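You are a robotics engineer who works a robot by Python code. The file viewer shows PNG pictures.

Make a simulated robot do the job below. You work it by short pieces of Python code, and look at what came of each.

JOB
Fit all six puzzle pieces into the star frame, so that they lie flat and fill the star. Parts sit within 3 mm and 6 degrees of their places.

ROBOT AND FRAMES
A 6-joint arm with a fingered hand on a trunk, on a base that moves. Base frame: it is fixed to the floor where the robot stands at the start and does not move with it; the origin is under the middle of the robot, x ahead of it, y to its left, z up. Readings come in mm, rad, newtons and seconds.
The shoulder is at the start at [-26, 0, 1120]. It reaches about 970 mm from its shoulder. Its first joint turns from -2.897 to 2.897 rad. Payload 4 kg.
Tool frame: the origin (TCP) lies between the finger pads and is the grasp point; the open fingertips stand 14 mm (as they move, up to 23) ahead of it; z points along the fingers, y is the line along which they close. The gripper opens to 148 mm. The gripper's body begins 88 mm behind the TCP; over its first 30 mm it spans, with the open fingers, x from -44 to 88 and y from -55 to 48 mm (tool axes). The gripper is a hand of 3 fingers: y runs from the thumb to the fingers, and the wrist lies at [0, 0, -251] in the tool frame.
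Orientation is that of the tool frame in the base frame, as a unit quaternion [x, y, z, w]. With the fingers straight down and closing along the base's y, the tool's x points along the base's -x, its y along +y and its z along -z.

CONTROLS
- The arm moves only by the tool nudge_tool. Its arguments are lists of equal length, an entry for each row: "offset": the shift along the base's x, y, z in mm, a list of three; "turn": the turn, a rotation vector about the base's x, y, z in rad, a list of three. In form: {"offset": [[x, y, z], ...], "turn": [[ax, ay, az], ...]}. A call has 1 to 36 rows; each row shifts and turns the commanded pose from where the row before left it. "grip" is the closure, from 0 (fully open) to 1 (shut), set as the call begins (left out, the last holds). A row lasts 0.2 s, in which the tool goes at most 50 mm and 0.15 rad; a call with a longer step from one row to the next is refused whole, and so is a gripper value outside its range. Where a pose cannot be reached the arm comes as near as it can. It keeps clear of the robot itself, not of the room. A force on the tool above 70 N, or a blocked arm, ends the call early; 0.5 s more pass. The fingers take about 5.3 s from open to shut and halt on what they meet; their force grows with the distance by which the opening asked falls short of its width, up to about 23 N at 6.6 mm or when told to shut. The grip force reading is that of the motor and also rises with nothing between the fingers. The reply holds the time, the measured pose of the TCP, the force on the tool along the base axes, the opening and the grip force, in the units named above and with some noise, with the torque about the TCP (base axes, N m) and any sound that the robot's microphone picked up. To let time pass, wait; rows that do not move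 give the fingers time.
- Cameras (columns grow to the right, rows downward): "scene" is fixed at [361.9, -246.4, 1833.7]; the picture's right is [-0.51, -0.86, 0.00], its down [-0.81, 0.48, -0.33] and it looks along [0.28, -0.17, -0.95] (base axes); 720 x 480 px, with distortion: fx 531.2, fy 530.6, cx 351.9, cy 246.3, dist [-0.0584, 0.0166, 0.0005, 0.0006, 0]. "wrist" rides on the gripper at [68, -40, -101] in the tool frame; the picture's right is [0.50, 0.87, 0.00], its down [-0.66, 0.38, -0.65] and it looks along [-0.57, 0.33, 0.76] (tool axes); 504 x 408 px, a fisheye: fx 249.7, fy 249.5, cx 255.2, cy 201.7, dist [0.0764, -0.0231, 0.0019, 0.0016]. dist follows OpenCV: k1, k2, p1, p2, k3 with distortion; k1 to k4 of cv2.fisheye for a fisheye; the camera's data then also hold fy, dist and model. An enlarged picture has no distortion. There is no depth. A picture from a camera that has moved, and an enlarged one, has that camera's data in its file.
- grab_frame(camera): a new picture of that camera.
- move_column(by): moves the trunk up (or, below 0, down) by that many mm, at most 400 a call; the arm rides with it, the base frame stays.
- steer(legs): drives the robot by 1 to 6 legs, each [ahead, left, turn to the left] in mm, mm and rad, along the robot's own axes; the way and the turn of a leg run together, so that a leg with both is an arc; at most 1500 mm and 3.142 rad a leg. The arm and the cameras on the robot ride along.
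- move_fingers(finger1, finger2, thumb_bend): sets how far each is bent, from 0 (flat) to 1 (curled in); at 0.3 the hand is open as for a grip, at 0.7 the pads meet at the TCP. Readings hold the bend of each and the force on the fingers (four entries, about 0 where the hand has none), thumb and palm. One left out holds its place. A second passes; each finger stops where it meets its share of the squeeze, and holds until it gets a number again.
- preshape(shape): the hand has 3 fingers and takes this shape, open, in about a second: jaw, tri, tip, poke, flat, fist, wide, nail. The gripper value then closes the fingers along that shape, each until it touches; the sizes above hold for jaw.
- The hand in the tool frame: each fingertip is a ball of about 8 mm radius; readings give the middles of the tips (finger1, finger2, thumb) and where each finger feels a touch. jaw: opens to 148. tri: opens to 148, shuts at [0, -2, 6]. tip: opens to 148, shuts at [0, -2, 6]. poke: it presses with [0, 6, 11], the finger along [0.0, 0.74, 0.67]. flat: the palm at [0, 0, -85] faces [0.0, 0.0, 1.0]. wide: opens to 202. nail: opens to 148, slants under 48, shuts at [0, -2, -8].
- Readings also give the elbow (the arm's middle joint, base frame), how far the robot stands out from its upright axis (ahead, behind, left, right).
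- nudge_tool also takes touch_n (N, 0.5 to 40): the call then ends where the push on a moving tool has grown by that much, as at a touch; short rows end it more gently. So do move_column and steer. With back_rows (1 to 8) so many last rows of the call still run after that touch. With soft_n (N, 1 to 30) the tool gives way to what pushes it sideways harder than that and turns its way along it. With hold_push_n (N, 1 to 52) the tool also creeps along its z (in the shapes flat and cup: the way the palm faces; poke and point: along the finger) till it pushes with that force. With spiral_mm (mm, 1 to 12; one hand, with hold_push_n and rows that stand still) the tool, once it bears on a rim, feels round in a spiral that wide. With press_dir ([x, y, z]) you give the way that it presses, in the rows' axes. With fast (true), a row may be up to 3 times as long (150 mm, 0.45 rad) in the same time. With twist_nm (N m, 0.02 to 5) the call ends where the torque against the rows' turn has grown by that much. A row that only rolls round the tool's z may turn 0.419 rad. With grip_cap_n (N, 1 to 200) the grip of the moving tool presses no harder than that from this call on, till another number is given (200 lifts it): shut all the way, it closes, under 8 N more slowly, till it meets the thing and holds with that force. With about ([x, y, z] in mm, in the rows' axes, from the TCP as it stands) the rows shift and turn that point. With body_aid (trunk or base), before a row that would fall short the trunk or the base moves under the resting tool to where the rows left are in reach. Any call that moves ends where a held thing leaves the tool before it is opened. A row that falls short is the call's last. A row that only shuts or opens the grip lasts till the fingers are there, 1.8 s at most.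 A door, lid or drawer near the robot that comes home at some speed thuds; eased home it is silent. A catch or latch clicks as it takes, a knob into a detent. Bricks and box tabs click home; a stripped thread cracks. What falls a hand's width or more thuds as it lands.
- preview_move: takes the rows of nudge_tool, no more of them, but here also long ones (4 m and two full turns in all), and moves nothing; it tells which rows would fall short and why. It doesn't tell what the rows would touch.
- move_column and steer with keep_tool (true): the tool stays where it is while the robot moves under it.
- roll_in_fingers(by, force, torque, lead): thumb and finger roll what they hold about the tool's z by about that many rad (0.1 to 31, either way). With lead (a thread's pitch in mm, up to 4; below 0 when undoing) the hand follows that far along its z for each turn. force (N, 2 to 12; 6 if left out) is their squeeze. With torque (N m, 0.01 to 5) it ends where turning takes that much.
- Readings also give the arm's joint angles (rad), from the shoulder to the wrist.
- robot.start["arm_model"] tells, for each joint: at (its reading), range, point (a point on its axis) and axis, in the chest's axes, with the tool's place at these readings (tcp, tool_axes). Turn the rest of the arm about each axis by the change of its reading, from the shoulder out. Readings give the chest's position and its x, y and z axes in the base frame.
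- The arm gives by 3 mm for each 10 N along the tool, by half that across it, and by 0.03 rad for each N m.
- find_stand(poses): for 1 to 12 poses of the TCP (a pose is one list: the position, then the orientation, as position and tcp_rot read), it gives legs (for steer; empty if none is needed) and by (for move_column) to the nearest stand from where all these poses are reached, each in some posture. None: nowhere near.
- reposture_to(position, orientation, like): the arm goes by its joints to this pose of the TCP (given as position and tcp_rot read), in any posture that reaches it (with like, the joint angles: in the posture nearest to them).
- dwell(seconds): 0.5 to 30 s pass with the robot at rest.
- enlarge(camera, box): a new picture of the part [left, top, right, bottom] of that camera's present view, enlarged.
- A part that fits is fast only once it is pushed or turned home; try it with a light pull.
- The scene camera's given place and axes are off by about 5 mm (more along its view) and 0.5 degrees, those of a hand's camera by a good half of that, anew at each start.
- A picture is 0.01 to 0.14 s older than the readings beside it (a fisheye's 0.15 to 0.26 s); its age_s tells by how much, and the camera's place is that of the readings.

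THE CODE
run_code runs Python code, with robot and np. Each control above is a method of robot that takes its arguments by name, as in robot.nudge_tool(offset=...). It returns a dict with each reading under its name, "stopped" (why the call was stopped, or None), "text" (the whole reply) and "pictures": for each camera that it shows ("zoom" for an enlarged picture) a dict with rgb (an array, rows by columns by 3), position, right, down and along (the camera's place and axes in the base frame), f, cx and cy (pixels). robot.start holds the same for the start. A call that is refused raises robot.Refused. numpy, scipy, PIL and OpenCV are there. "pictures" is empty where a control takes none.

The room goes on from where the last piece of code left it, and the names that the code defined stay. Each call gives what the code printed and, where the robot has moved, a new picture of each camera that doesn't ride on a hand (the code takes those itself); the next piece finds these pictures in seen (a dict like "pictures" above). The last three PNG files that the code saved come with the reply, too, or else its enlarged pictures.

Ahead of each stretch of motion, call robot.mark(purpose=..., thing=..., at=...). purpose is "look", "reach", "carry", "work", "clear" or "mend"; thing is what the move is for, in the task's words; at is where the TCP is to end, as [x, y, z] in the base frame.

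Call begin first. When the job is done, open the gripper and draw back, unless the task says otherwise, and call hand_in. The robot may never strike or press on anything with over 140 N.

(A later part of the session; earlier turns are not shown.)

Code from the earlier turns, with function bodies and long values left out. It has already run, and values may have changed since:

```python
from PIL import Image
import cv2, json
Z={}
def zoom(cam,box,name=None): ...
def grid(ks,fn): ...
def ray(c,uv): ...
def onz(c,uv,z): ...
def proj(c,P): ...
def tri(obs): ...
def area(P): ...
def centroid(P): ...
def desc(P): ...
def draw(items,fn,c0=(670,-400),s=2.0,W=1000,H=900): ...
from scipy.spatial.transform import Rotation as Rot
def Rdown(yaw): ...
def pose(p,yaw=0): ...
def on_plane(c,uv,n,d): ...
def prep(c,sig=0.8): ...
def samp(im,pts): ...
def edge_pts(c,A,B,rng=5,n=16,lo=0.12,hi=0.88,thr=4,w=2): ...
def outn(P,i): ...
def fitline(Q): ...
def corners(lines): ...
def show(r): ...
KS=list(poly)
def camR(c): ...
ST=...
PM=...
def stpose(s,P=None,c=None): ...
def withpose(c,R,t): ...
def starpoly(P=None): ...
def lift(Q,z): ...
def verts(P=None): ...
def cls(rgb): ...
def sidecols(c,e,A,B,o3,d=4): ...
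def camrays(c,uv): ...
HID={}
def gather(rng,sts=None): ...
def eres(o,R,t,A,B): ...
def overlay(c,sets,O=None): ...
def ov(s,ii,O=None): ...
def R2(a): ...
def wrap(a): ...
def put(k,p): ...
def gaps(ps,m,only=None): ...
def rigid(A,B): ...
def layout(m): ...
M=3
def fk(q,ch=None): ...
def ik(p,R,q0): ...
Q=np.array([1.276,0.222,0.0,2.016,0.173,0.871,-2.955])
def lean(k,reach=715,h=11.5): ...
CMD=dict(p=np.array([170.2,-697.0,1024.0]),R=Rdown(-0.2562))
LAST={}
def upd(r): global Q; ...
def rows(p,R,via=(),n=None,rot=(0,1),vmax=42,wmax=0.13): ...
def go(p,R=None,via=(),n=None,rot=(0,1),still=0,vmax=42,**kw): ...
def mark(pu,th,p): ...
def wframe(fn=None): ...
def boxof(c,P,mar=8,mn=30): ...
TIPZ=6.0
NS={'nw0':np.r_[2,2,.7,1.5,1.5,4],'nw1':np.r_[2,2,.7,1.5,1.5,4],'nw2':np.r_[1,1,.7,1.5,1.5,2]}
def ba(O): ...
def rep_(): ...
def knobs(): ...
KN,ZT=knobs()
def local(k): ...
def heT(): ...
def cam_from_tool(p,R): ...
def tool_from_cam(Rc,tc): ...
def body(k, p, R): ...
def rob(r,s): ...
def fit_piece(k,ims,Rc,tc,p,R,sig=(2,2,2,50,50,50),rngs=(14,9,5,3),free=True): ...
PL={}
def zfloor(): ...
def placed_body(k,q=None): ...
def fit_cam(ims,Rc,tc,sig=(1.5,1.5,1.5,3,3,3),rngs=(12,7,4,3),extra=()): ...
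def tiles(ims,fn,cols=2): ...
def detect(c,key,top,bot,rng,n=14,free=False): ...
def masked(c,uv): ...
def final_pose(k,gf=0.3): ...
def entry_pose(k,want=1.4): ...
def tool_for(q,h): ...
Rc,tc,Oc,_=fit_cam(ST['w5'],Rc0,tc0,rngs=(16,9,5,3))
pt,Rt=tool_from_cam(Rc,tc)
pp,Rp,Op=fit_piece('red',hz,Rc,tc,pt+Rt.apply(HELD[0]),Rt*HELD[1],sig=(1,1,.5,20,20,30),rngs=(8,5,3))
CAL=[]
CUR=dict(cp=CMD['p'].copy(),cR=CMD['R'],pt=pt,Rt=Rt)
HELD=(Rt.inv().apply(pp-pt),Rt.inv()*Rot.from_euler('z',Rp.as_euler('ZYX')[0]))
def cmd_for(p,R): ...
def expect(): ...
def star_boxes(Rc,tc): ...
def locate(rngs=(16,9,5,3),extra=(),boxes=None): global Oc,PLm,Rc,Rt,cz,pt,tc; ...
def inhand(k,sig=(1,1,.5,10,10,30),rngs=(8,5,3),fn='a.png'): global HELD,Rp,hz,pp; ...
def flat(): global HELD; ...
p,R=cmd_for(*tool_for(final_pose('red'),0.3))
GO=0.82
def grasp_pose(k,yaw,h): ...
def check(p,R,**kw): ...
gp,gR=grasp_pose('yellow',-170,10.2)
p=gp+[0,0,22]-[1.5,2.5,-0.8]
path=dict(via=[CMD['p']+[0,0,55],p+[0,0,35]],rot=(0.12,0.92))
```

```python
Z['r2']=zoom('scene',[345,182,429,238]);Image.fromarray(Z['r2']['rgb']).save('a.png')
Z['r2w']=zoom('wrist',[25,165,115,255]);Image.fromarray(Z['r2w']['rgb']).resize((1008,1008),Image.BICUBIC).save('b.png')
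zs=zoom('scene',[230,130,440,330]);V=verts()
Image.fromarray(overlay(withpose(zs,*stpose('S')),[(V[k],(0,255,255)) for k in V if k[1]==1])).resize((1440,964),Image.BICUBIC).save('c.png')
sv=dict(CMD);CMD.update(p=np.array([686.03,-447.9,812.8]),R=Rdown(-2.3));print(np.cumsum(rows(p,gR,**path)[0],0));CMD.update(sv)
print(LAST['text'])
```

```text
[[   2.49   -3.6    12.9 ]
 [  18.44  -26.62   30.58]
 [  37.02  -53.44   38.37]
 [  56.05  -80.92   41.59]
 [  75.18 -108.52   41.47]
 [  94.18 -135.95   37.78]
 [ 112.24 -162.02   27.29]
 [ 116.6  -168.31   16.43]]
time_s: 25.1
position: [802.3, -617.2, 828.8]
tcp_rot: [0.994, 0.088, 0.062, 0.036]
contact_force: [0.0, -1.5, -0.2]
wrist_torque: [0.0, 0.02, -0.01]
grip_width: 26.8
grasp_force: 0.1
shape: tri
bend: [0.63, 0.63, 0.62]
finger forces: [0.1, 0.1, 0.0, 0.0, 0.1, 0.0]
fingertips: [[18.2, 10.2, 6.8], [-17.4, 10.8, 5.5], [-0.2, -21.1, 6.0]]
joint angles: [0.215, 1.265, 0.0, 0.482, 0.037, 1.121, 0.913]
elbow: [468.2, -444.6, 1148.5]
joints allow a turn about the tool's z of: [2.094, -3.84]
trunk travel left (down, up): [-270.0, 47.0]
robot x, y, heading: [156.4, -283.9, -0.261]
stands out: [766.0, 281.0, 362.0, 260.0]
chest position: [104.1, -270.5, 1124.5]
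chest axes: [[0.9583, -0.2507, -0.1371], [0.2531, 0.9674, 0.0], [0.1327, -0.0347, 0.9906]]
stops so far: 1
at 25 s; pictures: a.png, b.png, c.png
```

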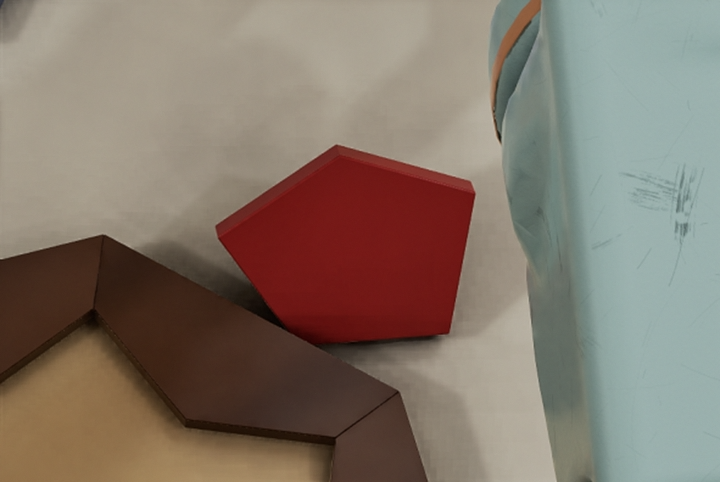

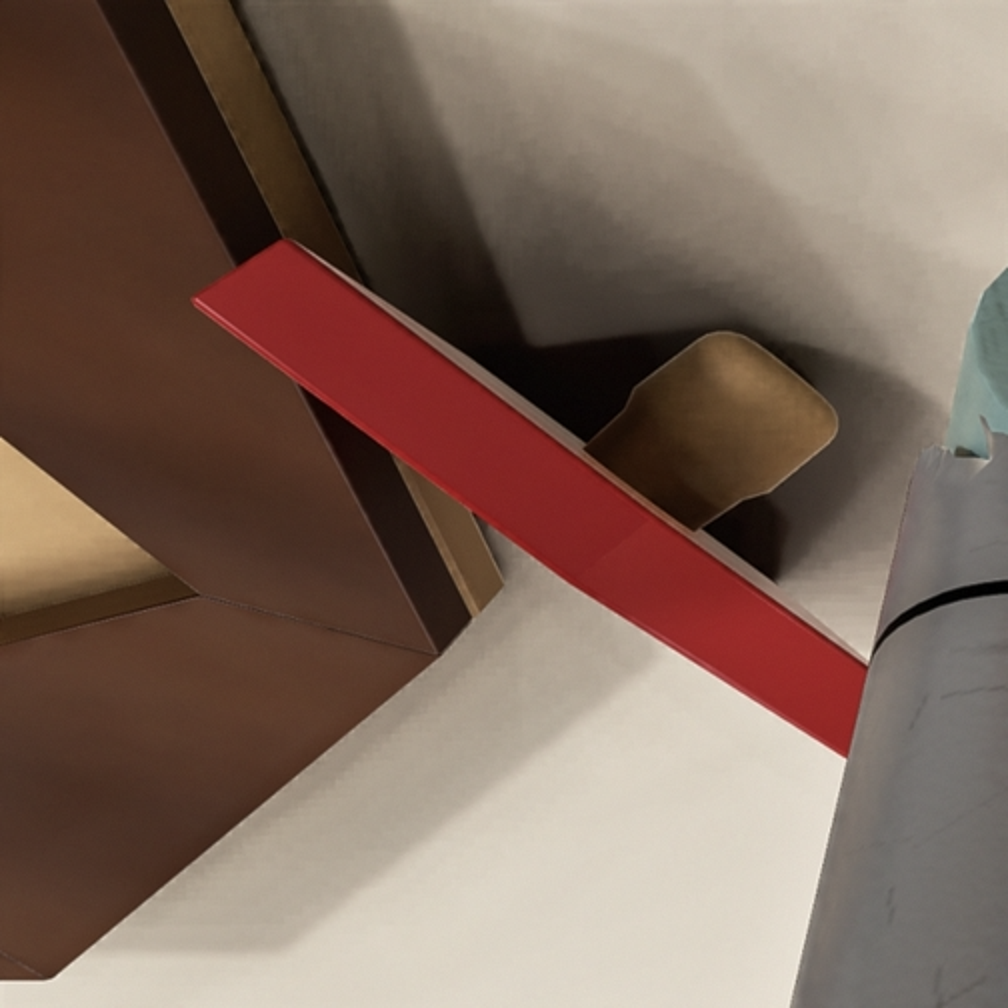

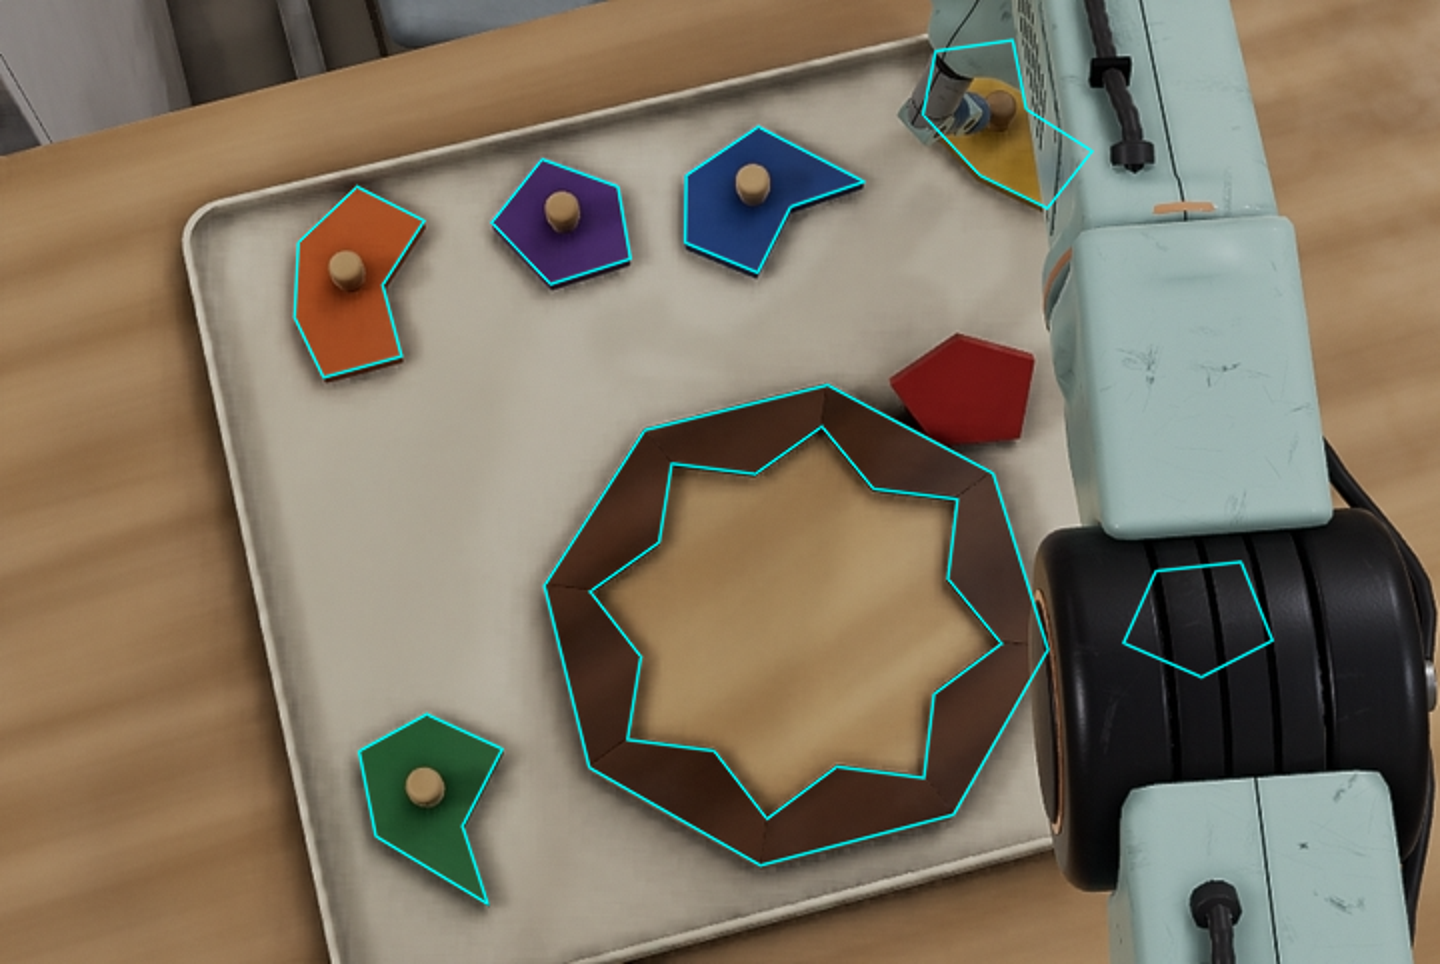

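```python
del PL['red']
def travel_rows(p,R,up=30,down=20,zmid=None,rot=(0.0,1.0),vmax=32,jmax=0.075,vend=5):
    a=CMD['p'];A=a+[0,0,up];B=p+[0,0,down];zm=zmid or max(A[2],B[2])+25
    C=np.array([A,[A[0],A[1],zm],[B[0],B[1],zm],B]);u=np.linspace(0,1,80)[:,None]
    mid=(1-u)**3*C[0]+3*u*(1-u)**2*C[1]+3*u*u*(1-u)*C[2]+u**3*C[3]
    P=np.vstack([np.linspace(a,A,12)[:-1],mid,np.linspace(B,p,12)[1:]]);ds=np.linalg.norm(np.diff(P,axis=0),axis=1)+1e-9;s=np.r_[0,np.cumsum(ds)]
    f=np.clip(((s-up)/(s[-1]-up-down)-rot[0])/(rot[1]-rot[0]),0,1);f=0.5*f+0.5*(3*f*f-2*f**3);rv=(R*CMD['R'].inv()).as_rotvec()
    q=Q.copy();qs=[]
    for i in range(len(P)): q,e=ik(P[i],Rot.from_rotvec(rv*f[i])*CMD['R'],q);qs.append(q);assert e<1,(i,e)
    dq=np.abs(np.diff(qs,axis=0));sm=(s[1:]+s[:-1])/2;v=np.minimum(vmax,vend+0.35*np.minimum(sm,s[-1]-sm))
    dt=np.max([ds/v,dq[:,:6].max(1)/jmax,np.diff(f)*np.linalg.norm(rv)/0.135],0);T=np.r_[0,np.cumsum(dt)];n=int(np.ceil(T[-1]));tt=np.linspace(0,T[-1],n+1)
    return np.diff(np.stack([np.interp(tt,T,P[:,i]) for i in range(3)],1),axis=0),np.diff(np.interp(tt,T,f))[:,None]*rv
def run(off,tr,still=1,**kw):
    z=np.zeros((still,3));off=np.vstack([off,z]);tr=np.vstack([tr,z]);assert len(off)<=36,len(off)
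    t=robot.preview_move(offset=off.tolist(),turn=tr.tolist())['text'].split('\n')[0];assert t.startswith('every'),t
    r=robot.nudge_tool(offset=off.tolist(),turn=tr.tolist(),**kw)
    p=CMD['p']+off.sum(0);R=CMD['R']
    for x in tr: R=Rot.from_rotvec(x)*R
    CMD.update(p=p,R=R);e=np.array(r['position'])-p;upd(r)
    print('t',r['time_s'],'rows',len(off),'pos',r['position'],'err',e,'F',r.get('mean force',r['contact_force']),'w',r['grip_width'],'g',r['grasp_force'],r['finger forces']);return r
def travel(p,R,still=1,kw={},**a): return run(*travel_rows(np.array(p,float),R,**a),still=still,**kw)
locate(rngs=(24,14,8,4,3),extra=['yellow','blue'],boxes=[[195,85,320,210],[55,0,180,95],[0,95,70,190],[0,175,75,270]])
print(pt,gp,Rt.inv().apply(np.r_[KN['yellow'],ZT+32.2]-pt))
V=verts();tiles([overlay(withpose(c,Rc,tc),[(V[kk,1],(0,255,255)) for kk in ('in','blue','yellow')],[o for o in Oc if o['im']==i]) for i,c in enumerate(cz)],'a.png')
R2W=withpose(Z['r2w'],Rc,tc)
```

```text
cam 266 med 0.068 d [-0.61 -1.29  2.58  4.13  6.1   4.16] sd [0.1  0.36 0.24 2.09 0.75 0.49]
 tool-cmd [0.92 2.76 1.77] [2.78 7.56 3.22]
[ 803.55 -613.45  831.  ] [ 804.13 -613.71  806.43] [0.28 0.17 8.63]
at 25 s; pictures: a.png
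```

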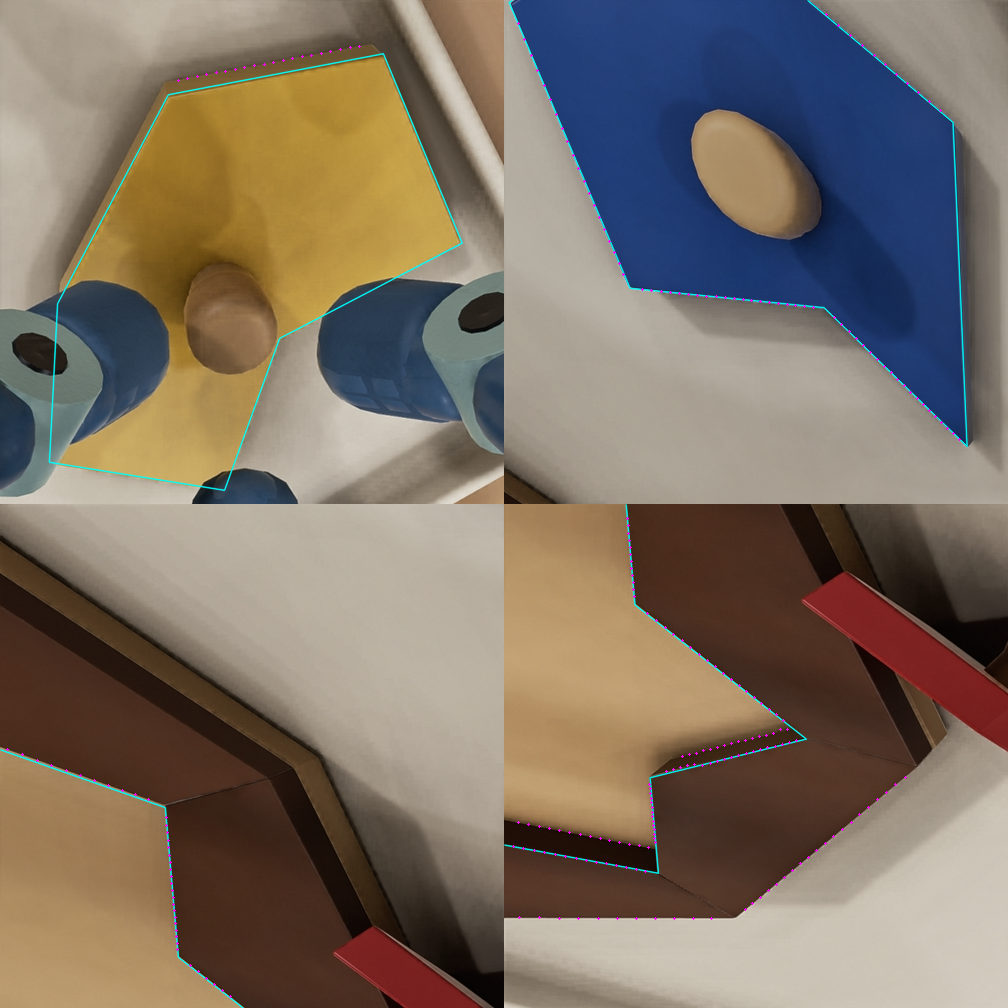

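```python
def cls(rgb):
    rgb=np.clip(np.atleast_2d(rgb),0,255).astype(np.float32)/255
    h,s,v=cv2.cvtColor(rgb[None],cv2.COLOR_RGB2HSV)[0].T
    return {'orange':(h>8)&(h<28)&(s>.52)&(v>.3),'purple':(h>252)&(h<305)&(s>.3),'blue':(h>212)&(h<240)&(s>.45),
     'yellow':(h>38)&(h<56)&(s>.5),'red':((h>340)|(h<8))&(s>.45),'green':(h>95)&(h<160)&(s>.25),
     'frame':((h<32)|(h>335))&(v<.55),'light':((h>20)&(h<70)&(s<.68)&(v>.25))|((s<.2)&(v>.22))}
ST['w6']=cz;HID['w6']=['red']
def set_station(s,Rc,tc):
    PM['n'+s]=np.zeros(6);R0,t0=stpose(s);PM['n'+s]=np.r_[tc-t0,Rot.from_matrix(Rc@R0.T).as_rotvec()*1000];NS['n'+s]=np.r_[30,30,30,50,50,50.]
set_station('w6',Rc,tc);set_station('w5',*cam_from_tool(*CAL[1]['v']))
a,b,_,_=fit_cam(ST['w4'],*stpose('w4'),extra=['green']);set_station('w4',a,b)
HID['w4']=['red','blue','purple','orange','yellow']
for rng in (5,3):
    USEMASK=False;O=gather(3,['S','w0','w1','w2','w3']);USEMASK=True;O+=gather(rng,['w4','w5','w6']);ba(O)
rep_()
KN,ZT=knobs();LOC={k:PM[k].reshape(-1,2)-KN[k] for k in KS};LAY,g_=layout(M);print(g_,{k:v for k,v in gaps(LAY,M).items()})
Rc,tc=stpose('w6');pt,Rt=tool_from_cam(Rc,tc);CUR.update(pt=pt,Rt=Rt);R2W=withpose(Z['r2w'],Rc,tc);print(pt-CMD['p'])
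```

```text
cam 435 med 0.033 d [ 0.98  0.29 -0.91  1.41 -2.46 -0.19] sd [0.21 0.17 0.12 0.4  0.36 0.79]
6355 {'S': 0.049, 'w0': 0.044, 'w1': 0.045, 'w2': 0.094, 'w3': 0.061, 'w4': 0.032, 'w5': 0.03, 'w6': 0.056}
6360 {'S': 0.048, 'w0': 0.044, 'w1': 0.046, 'w2': 0.095, 'w3': 0.062, 'w4': 0.033, 'w5': 0.032, 'w6': 0.055}
{'sc': array([-1.32,  1.68,  2.48, -1.92,  0.67, -3.03]), 'he': array([ 0.  , -0.03, -2.57,  1.43,  3.37,  1.1 ]), 'star': array([ 645.3 , -411.4 ,  -66.75,   62.64,  108.4 ]), 'z': array([782.74,   7.72,  12.76,   5.88]), 'nw0': array([-2.02,  0.04, -0.56, -0.09, -0.13, -0.34]), 'nw1': array([-0.6 ,  0.67, -0.74,  1.13, -1.47,  1.13]), 'nw2': array([-0.63,  0.73, -0.39, -0.2 , -0.88,  0.72]), 'nw3': array([ 0.32, -0.25,  0.88,  0.43,  1.33,  0.12]), 'nw4': array([ 0.92,  0.36, -0.87,  1.4 , -2.54, -0.51]), 'nw5': array([ 4.93,  4.7 ,  0.86, -0.27,  1.28, -1.06]), 'nw6': array([ 3.58,  4.37,  2.5 ,  7.26,  5.31, -0.2 ])}
orange [ 884.54 -321.64] -3502 [35.75 36.17 36.39 35.67 32.45 37.03 37.52] [103.13  90.35 224.63  90.1  100.3  154.28 137.22]
purple [ 861.17 -418.34] -2508 [37.6  36.72 37.72 41.14 38.66] [102.49 121.79  99.27 112.61 103.84]
blue [ 829.61 -498.57] -3082 [55.86 35.4  36.37 35.95 33.83 41.17] [112.5   50.79 224.91  90.08 114.54 127.18]
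yellow [ 804.56 -614.26] -3555 [35.88 36.37 36.36 35.63 34.71 40.24 33.75] [109.89  90.06 224.91  90.28  97.66 157.42 129.78]
red [ 558.14 -561.38] -2210 [37.34 37.34 35.17 35.85 35.89] [121.51 101.31  99.77 127.54  89.87]
green [ 658.21 -240.82] -2761 [35.9  36.38 35.28 55.93 37.69 32.1 ] [124.98  90.13 224.87  39.12 134.87 106.03]
[0.59 1.08] {('orange', 0, 'F'): array([0.57, 0.68]), ('orange', 1, 'F'): array([0.62, 0.51]), ('orange', 2, 'F'): array([0.47, 0.59]), ('orange', 3, 'F'): array([0.56, 0.62]), ('blue', 1, 'F'): array([0.63, 0.62]), ('blue', 2, 'F'): array([0.5 , 0.55]), ('blue', 3, 'F'): array([0.7, 0.7]), ('yellow', 0, 'F'): array([0.49, 0.55]), ('yellow', 1, 'F'): array([0.55, 0.57]), ('yellow', 2, 'F'): array([0.56, 0.64]), ('yellow', 3, 'F'): array([0.58, 0.48]), ('red', 3, 'F'): array([0.67, 0.54]), ('red', 4, 'F'): array([0.62, 0.58]), ('green', 0, 'F'): array([0.72, 0.7 ]), ('green', 1, 'F'): array([0.63, 0.52]), ('green', 2, 'F'): array([0.65, 0.63]), ('green', 3, 'blue'): array([1.14, 1.21]), ('blue', 4, 'yellow'): array([0.88, 1.16]), ('yellow', 4, 'red'): array([1.06, 0.96]), ('red', 0, 'orange'): array([0.98, 1.05]), ('orange', 4, 'green'): array([1.08, 1.  ]), ('green', 4, 'purple'): array([1.15, 1.09]), ('blue', 5, 'purple'): array([1.16, 1.03]), ('yellow', 5, 'purple'): array([1.06, 1.15]), ('red', 1, 'purple'): array([1.13, 1.1 ]), ('orange', 5, 'purple'): array([1.03, 1.14])}
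[0.5  2.25 1.2 ]
at 25 s; pictures: none, as the robot has not moved
```

```python
def tips(p,R,r): return p+R.apply([[r*np.cos(a),r*np.sin(a),6] for a in np.radians([30,150,270])])
def down_to_grip(k,kp=None,clr=0.6):
    kp=KN[k] if kp is None else kp
    t=tips(pt,Rt,21);h=8.1+clr+(t[:,2].mean()-t[:,2].min());h=max(h,9.3)
    d=np.r_[kp,ZT+h]-t.mean(0);print(' down',d,'h',h)
    go(CMD['p']+d,via=[CMD['p']+d*[1,1,.3]],n=5,still=1)
down_to_grip('yellow')
locate(rngs=(16,9,5,3),extra=['yellow','blue'],boxes=[[190,95,330,235],[45,0,180,110],[0,115,70,200],[0,185,75,285]])
print(tips(pt,Rt,21)-np.r_[KN['yellow'],ZT],tips(pt,Rt,21).mean(0)-np.r_[KN['yellow'],ZT])
V=verts();tiles([overlay(withpose(c,Rc,tc),[(V[kk,1],(0,255,255)) for kk in ('in','blue','yellow')],[o for o in Oc if o['im']==i]) for i,c in enumerate(cz)],'a.png')
```

```text
down [  0.76   0.2  -23.77] h 10.249215581169391
t 26.3 rows 5 pos [802.9, -614.5, 808.4] err [-0.48  1.51  2.94] [ 2.47 -0.04  4.22] F [0.4, 0.3, 4.4] w 27.4 g 0.0 [0.1, 1.9, 0.0, 0.0, 3.3, 0.1]
 cam 232 med 0.053 d [ 2.   -0.28  0.35 -7.12 -6.74 -0.29] sd [0.08 0.23 0.11 1.25 0.65 0.42]
 tool-cmd [3.22 1.21 1.64] [ 3.04 -0.83  2.27]
[[ 22.32  -8.14  13.67]
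 [-13.22 -14.66   9.46]
 [ -0.82  19.53   8.98]] [ 2.76 -1.09 10.7 ]
at 26 s; pictures: scene, a.png
```

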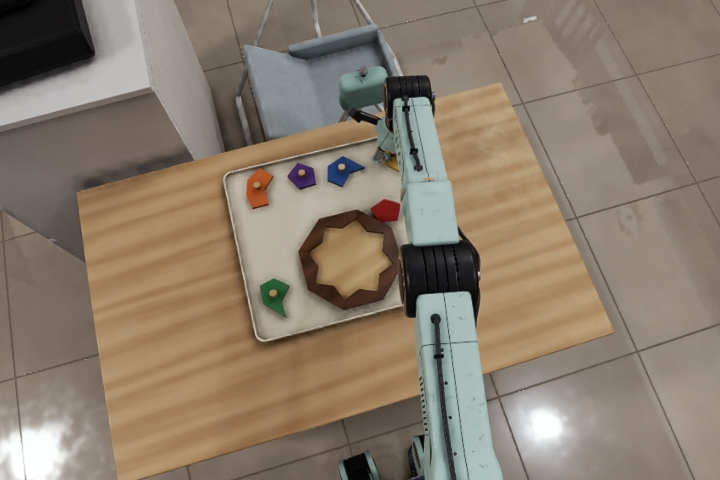

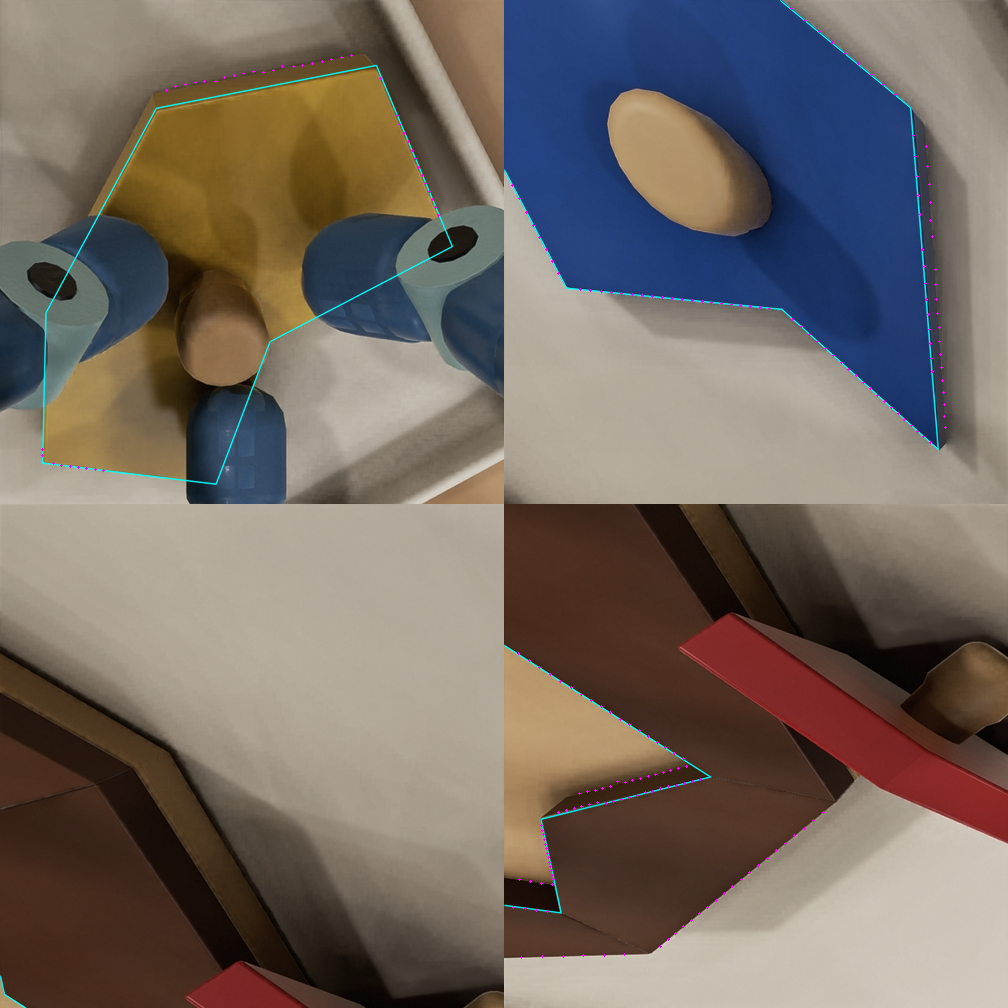

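```python
R2W2=withpose(zoom('wrist',[20,195,110,285]),Rc,tc)
go(CMD['p'],grip=1.0,grip_cap_n=12);print(LAST.get('touch'),LAST['fingertips'])
locate(rngs=(10,5,3),extra=['blue'],boxes=[[45,0,180,110],[0,185,75,285]])
HELD=(Rt.inv().apply(np.r_[tips(pt,Rt,13).mean(0)[:2],ZT]-pt),Rt.inv())
inhand('yellow',sig=(2,2,1,50,50,50),rngs=(16,10,6,3))
Image.fromarray(R2W2['rgb']).resize((1008,1008),Image.BICUBIC).save('b.png')
```

```text
t 27.7 rows 1 pos [802.7, -614.6, 806.4] err [-0.68  1.41  0.94] [ 2.47 -0.04  4.22] F [-0.8, 0.2, 2.4] w 17.1 g 12.1 [10.3, 11.2, 0.1, 0.0, 7.9, 0.1]
[[5.4, 1.6, 4.9], [-7.6, 1.3, 5.8], [-0.7, -9.0, 5.5]] [[9.8, 3.6, 5.0], [-10.5, 5.7, 4.3], [-0.2, -14.7, 3.8]]
 cam 184 med 0.044 d [-0.1  -0.05 -2.72  0.11  1.11  0.36] sd [0.08 0.29 0.23 2.29 0.75 0.43]
 tool-cmd [ 3.02  1.15 -1.03] [3.15 0.27 2.63]
 fit yellow 100 med 0.041 d [-2.45  0.9  -0.57 -7.13  3.46 29.77] sd [ 0.05  0.2   0.49 22.99 10.17  4.54]
 piece [ 804.72 -614.32  789.9 ] ypr deg [ 1.71  0.2  -0.41] h [-7.65 -7.36 -7.34 -7.12 -7.3  -7.53 -7.71] held [-3.21 -2.01 14.14]
at 28 s; pictures: scene, a.png, b.png
```

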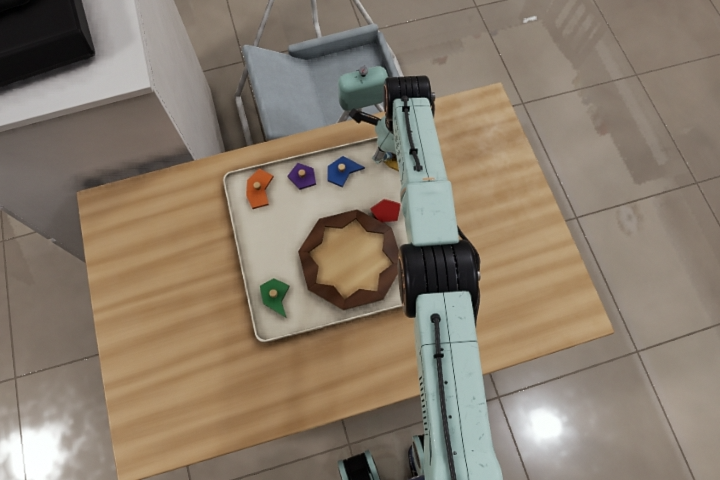

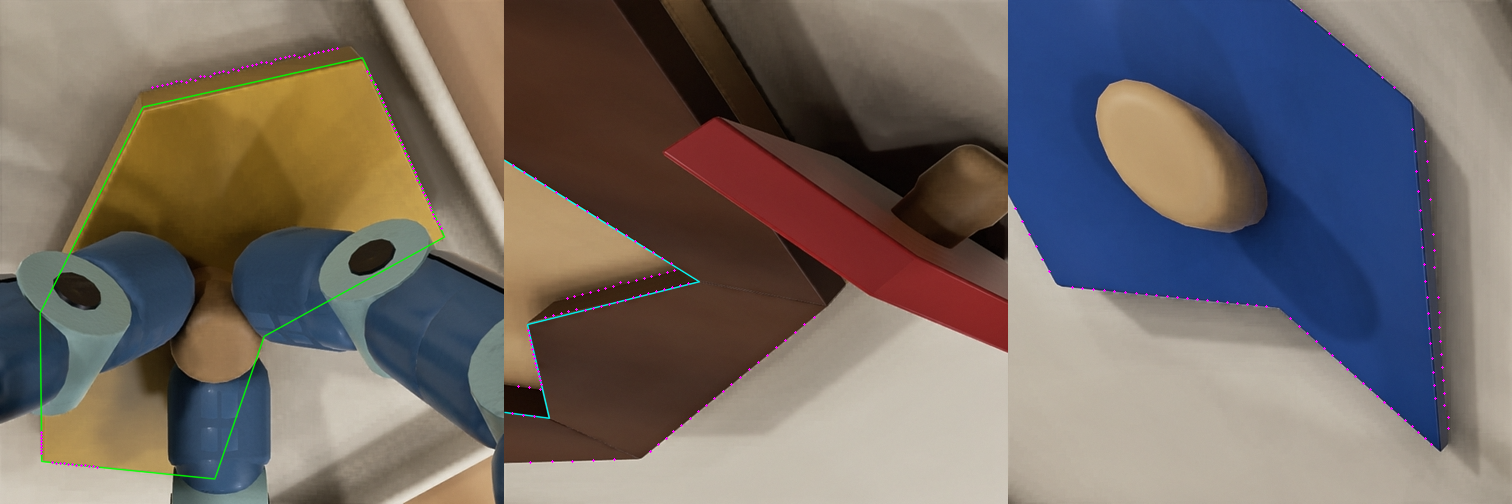

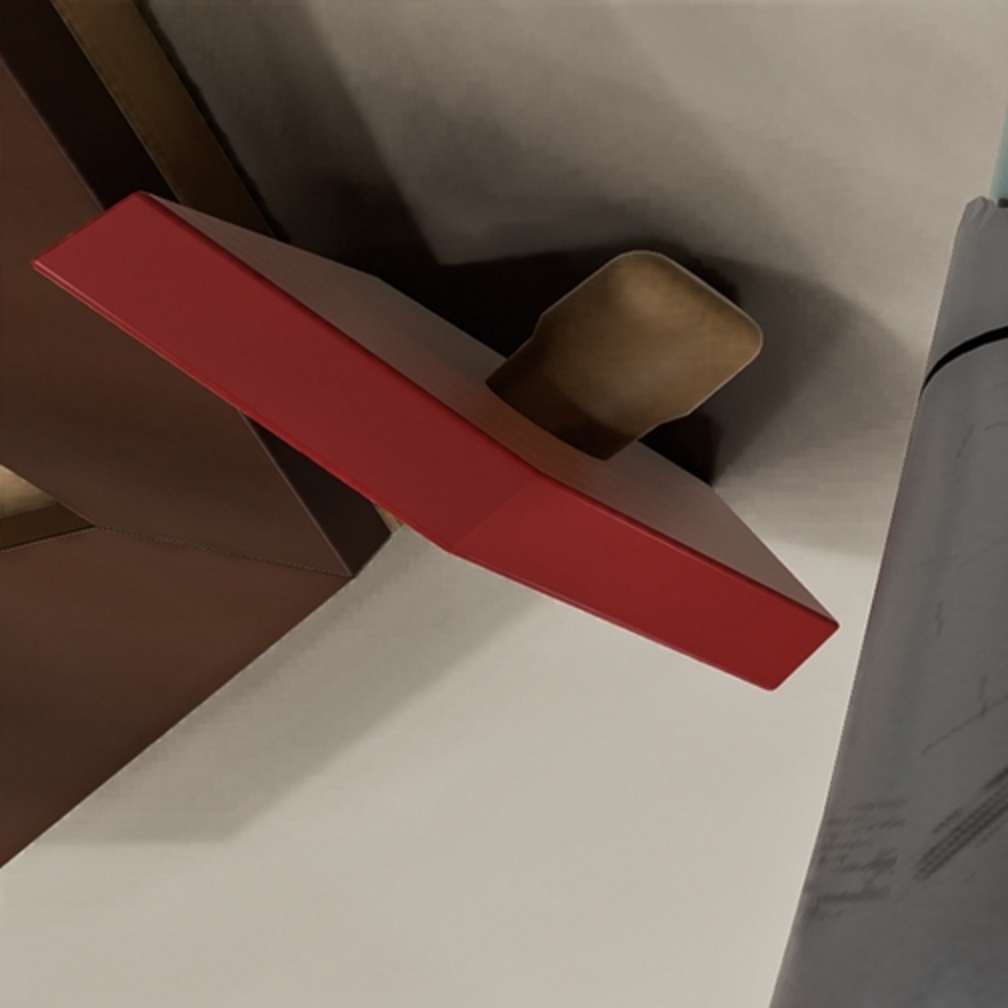

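```python
flat()
def carry(k,h=12,off=(1,2,-0.5),zmid=None,up=25):
    p,R=tool_for(entry_pose(k),h);mark('carry',k+' puzzle piece',p-[0,0,h]-off)
    travel(p-off,R,up=up,down=22,zmid=zmid)
    CUR.update(cp=CMD['p'].copy(),cR=CMD['R'],pt=p,Rt=R)
carry('yellow',zmid=885,up=35)
wframe('b.png')
locate(rngs=(26,16,9,5,3));inhand('yellow',sig=(1.5,1.5,1,60,60,40),rngs=(16,10,6,3))
```

```text
entry [-2.26 -1.25 -0.  ] min gap 1.34
t 33.4 rows 27 pos [686.4, -384.5, 823.8] err [-0.82  1.41 -0.58] F [-0.4, 0.1, 0.5] w 15.8 g 11.8 [10.8, 10.9, 0.0, 0.0, 7.3, 0.0]
 cam 368 med 0.038 d [-0.83  0.48 -1.14  1.99 -0.51 -2.84] sd [0.17 0.21 0.09 1.12 0.8  0.69]
 tool-cmd [ 0.18  2.49 -1.63] [ 1.99 -0.51 -2.84]
 fit yellow 190 med 0.023 d [  0.35   0.44   0.62  35.68  36.59 -21.67] sd [0.1  0.05 0.22 6.02 5.08 2.3 ]
 piece [ 688.07 -384.71  808.83] ypr deg [116.94  -2.87   0.83] h [13.88 12.73 11.23  9.35  9.11 10.86 12.94] held [-3.03 -1.38 13.59]
 gaps {('yellow', 0, 'F'): array([-0.48,  0.46]), ('yellow', 1, 'F'): array([2.19, 3.11]), ('yellow', 2, 'F'): array([2.29, 3.26]), ('yellow', 3, 'F'): array([2.46, 3.24])}
at 33 s; pictures: scene, b.png, a.png
```

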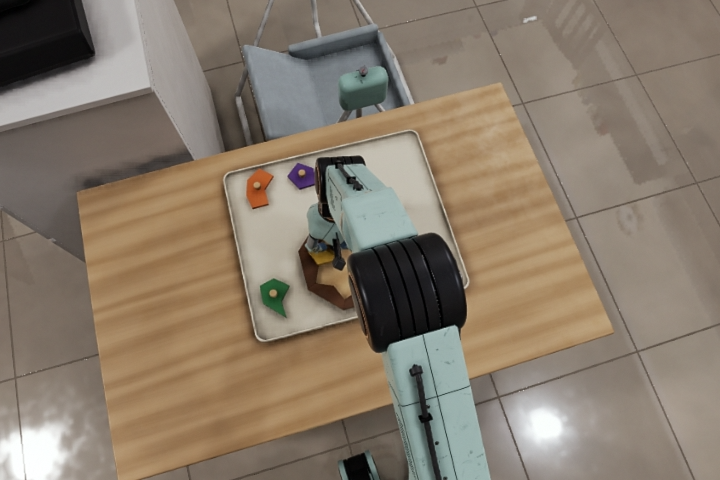

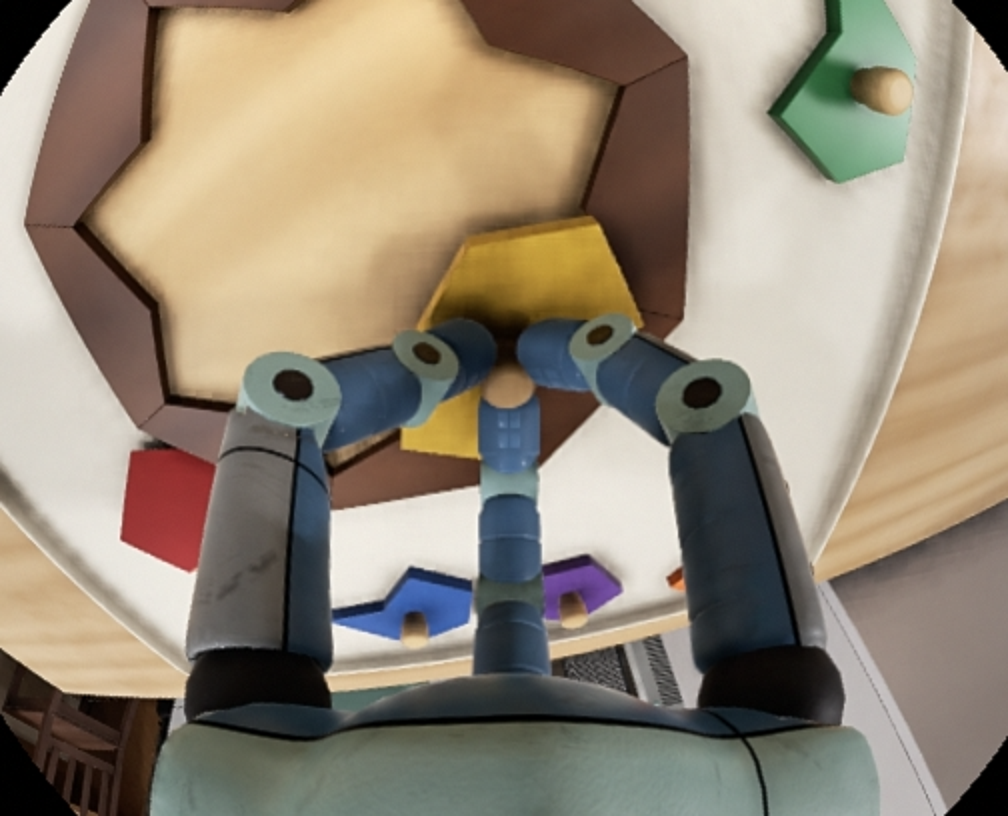

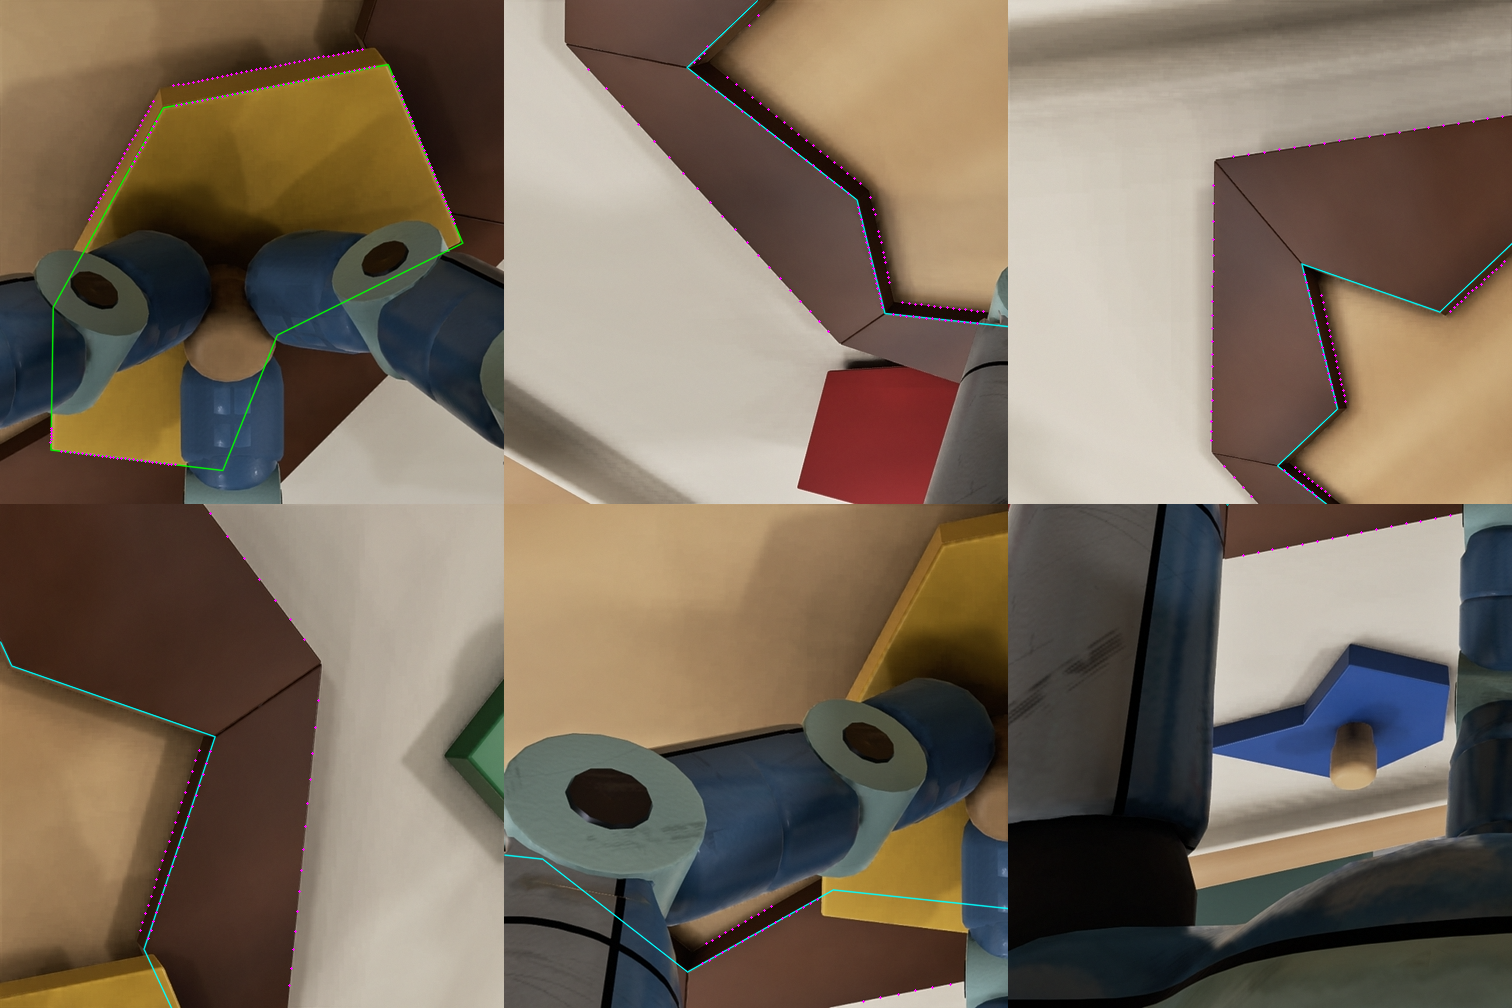

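```python
go(*cmd_for(*tool_for(entry_pose('yellow',1.8),8)),n=3,still=1)
locate();inhand('yellow',sig=(1,1,.7,30,30,30),rngs=(10,6,3))
```

```text
entry [-3.16 -1.76 -0.  ] min gap 1.74
t 34.5 rows 3 pos [688.4, -387.8, 821.7] err [ 2.15 -0.93  0.9 ] [-0.69  4.05  2.24] F [0.5, 0.8, -0.6] w 15.8 g 12.3 [10.9, 11.0, 0.0, 0.1, 7.3, 0.0]
 cam 364 med 0.027 d [ 0.01  0.82 -0.41 -2.2   2.12  2.44] sd [0.15 0.2  0.09 1.09 0.74 0.7 ]
 tool-cmd [ 0.01  3.27 -2.17] [-0.22  1.61 -0.4 ]
 fit yellow 199 med 0.019 d [-0.01  0.02  0.12  0.34  0.8  -0.14] sd [0.1  0.04 0.21 5.78 4.93 2.27]
 piece [ 687.43 -385.39  804.92] ypr deg [118.49   0.01   0.2 ] h [7.59 7.47 7.53 7.49 7.6  7.66 7.67] held [-3.   -1.37 13.47]
 gaps {('yellow', 0, 'F'): array([1.01, 0.98]), ('yellow', 1, 'F'): array([3.81, 3.75]), ('yellow', 2, 'F'): array([3.11, 3.1 ]), ('yellow', 3, 'F'): array([2.52, 2.34])}
at 35 s; pictures: scene, a.png
```

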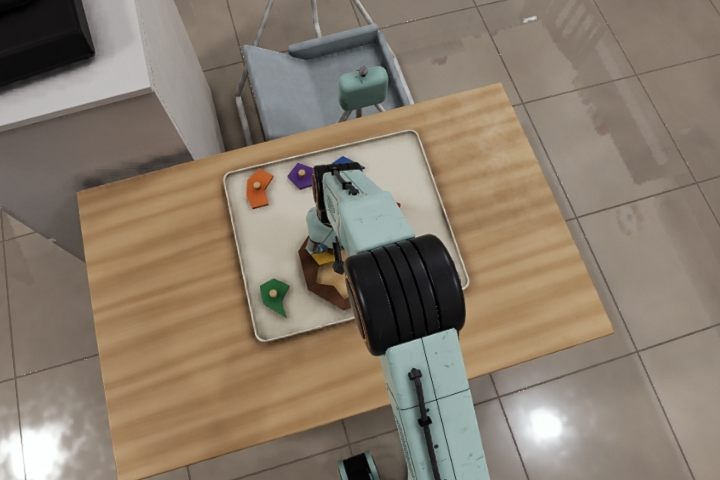

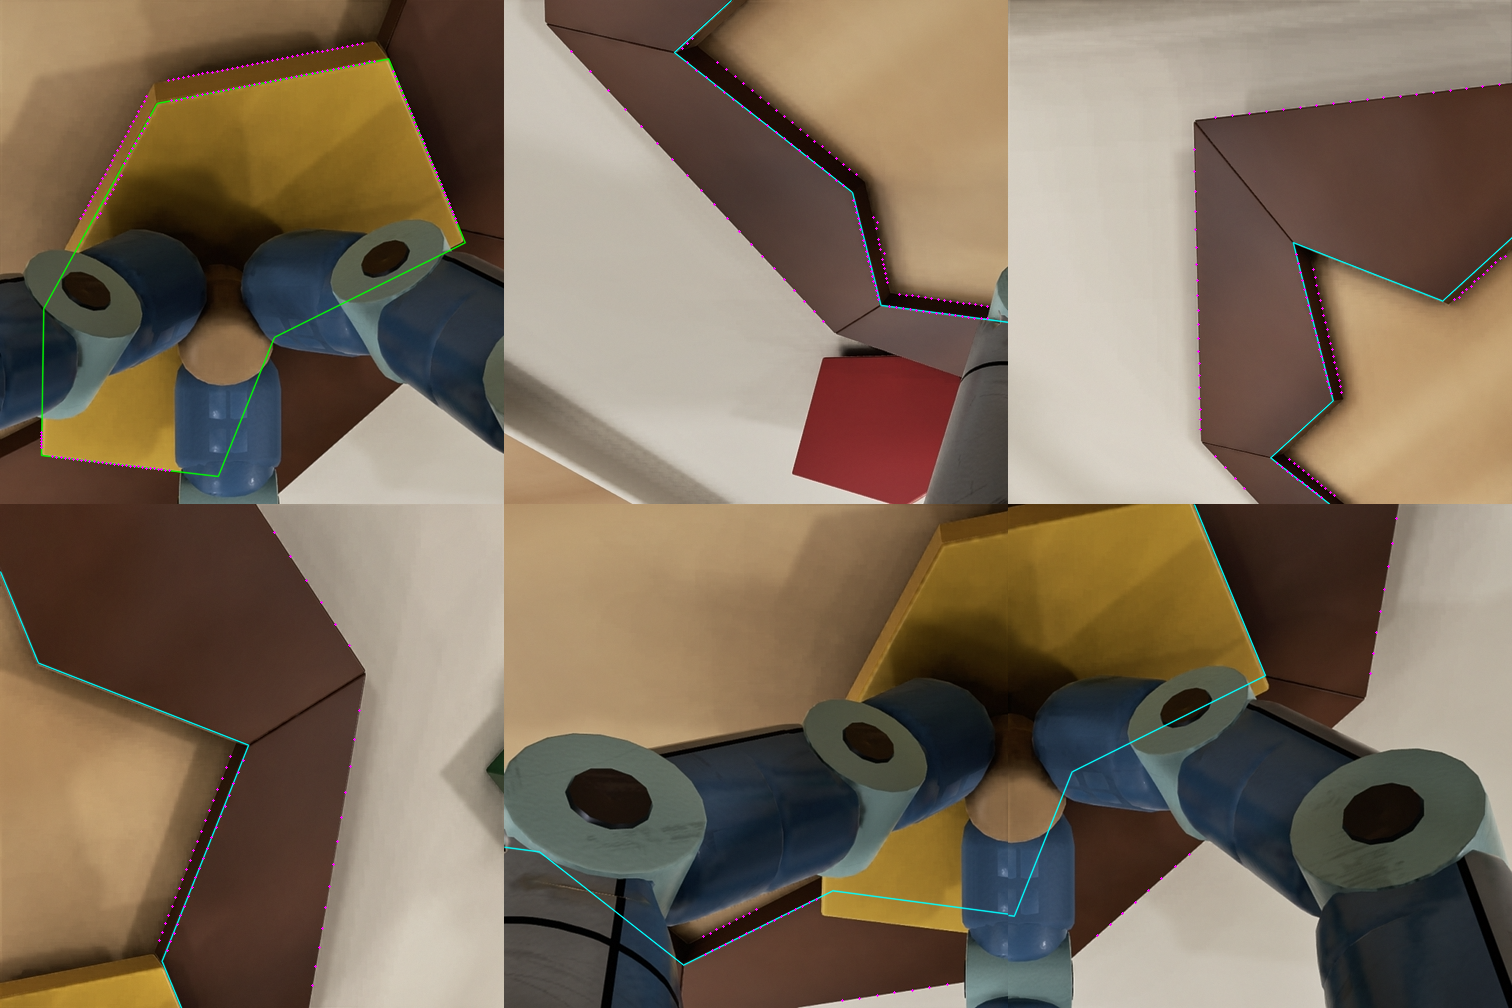

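```python
def seat(k,h=0.6,gf=0.3):
    p,R=cmd_for(*tool_for(final_pose(k,gf),h));d=p-CMD['p'];print(' seat',d)
    go(p,R,via=[CMD['p']+d*[.1,.1,.7]],n=5,still=2);print(LAST.get('mean force'))
seat('yellow')
locate();inhand('yellow',sig=(1,1,.7,20,20,30),rngs=(10,6,3))
```

```text
seat [ 3.33  0.96 -6.98]
t 36.0 rows 5 pos [688.8, -385.3, 815.4] err [-0.78  0.6   1.58] [6.43 2.61 3.97] F [-1.3, 0.1, -0.1] w 15.8 g 12.2 [11.1, 10.6, 0.0, 0.0, 7.1, 0.0]
[-1.23, 0.84, -0.4]
 cam 400 med 0.034 d [-0.75 -1.9   0.92  3.19 -0.95  1.05] sd [0.15 0.2  0.08 1.07 0.76 0.71]
 tool-cmd [-0.62  1.78 -1.24] [2.97 0.65 0.65]
 fit yellow 198 med 0.022 d [-0.14  0.22  0.03 -2.96  7.12 -0.05] sd [0.1  0.04 0.2  5.49 4.81 2.23]
 piece [ 690.04 -385.62  798.91] ypr deg [118.44  -0.18   0.3 ] h [1.74 1.52 1.48 1.3  1.43 1.62 1.78] held [-2.73 -1.34 13.46]
 gaps {('yellow', 0, 'F'): array([1.51, 1.51]), ('yellow', 1, 'F'): array([1.23, 1.19]), ('yellow', 2, 'F'): array([1.68, 1.7 ]), ('yellow', 3, 'F'): array([0.34, 0.19])}
at 36 s; pictures: scene, a.png
```

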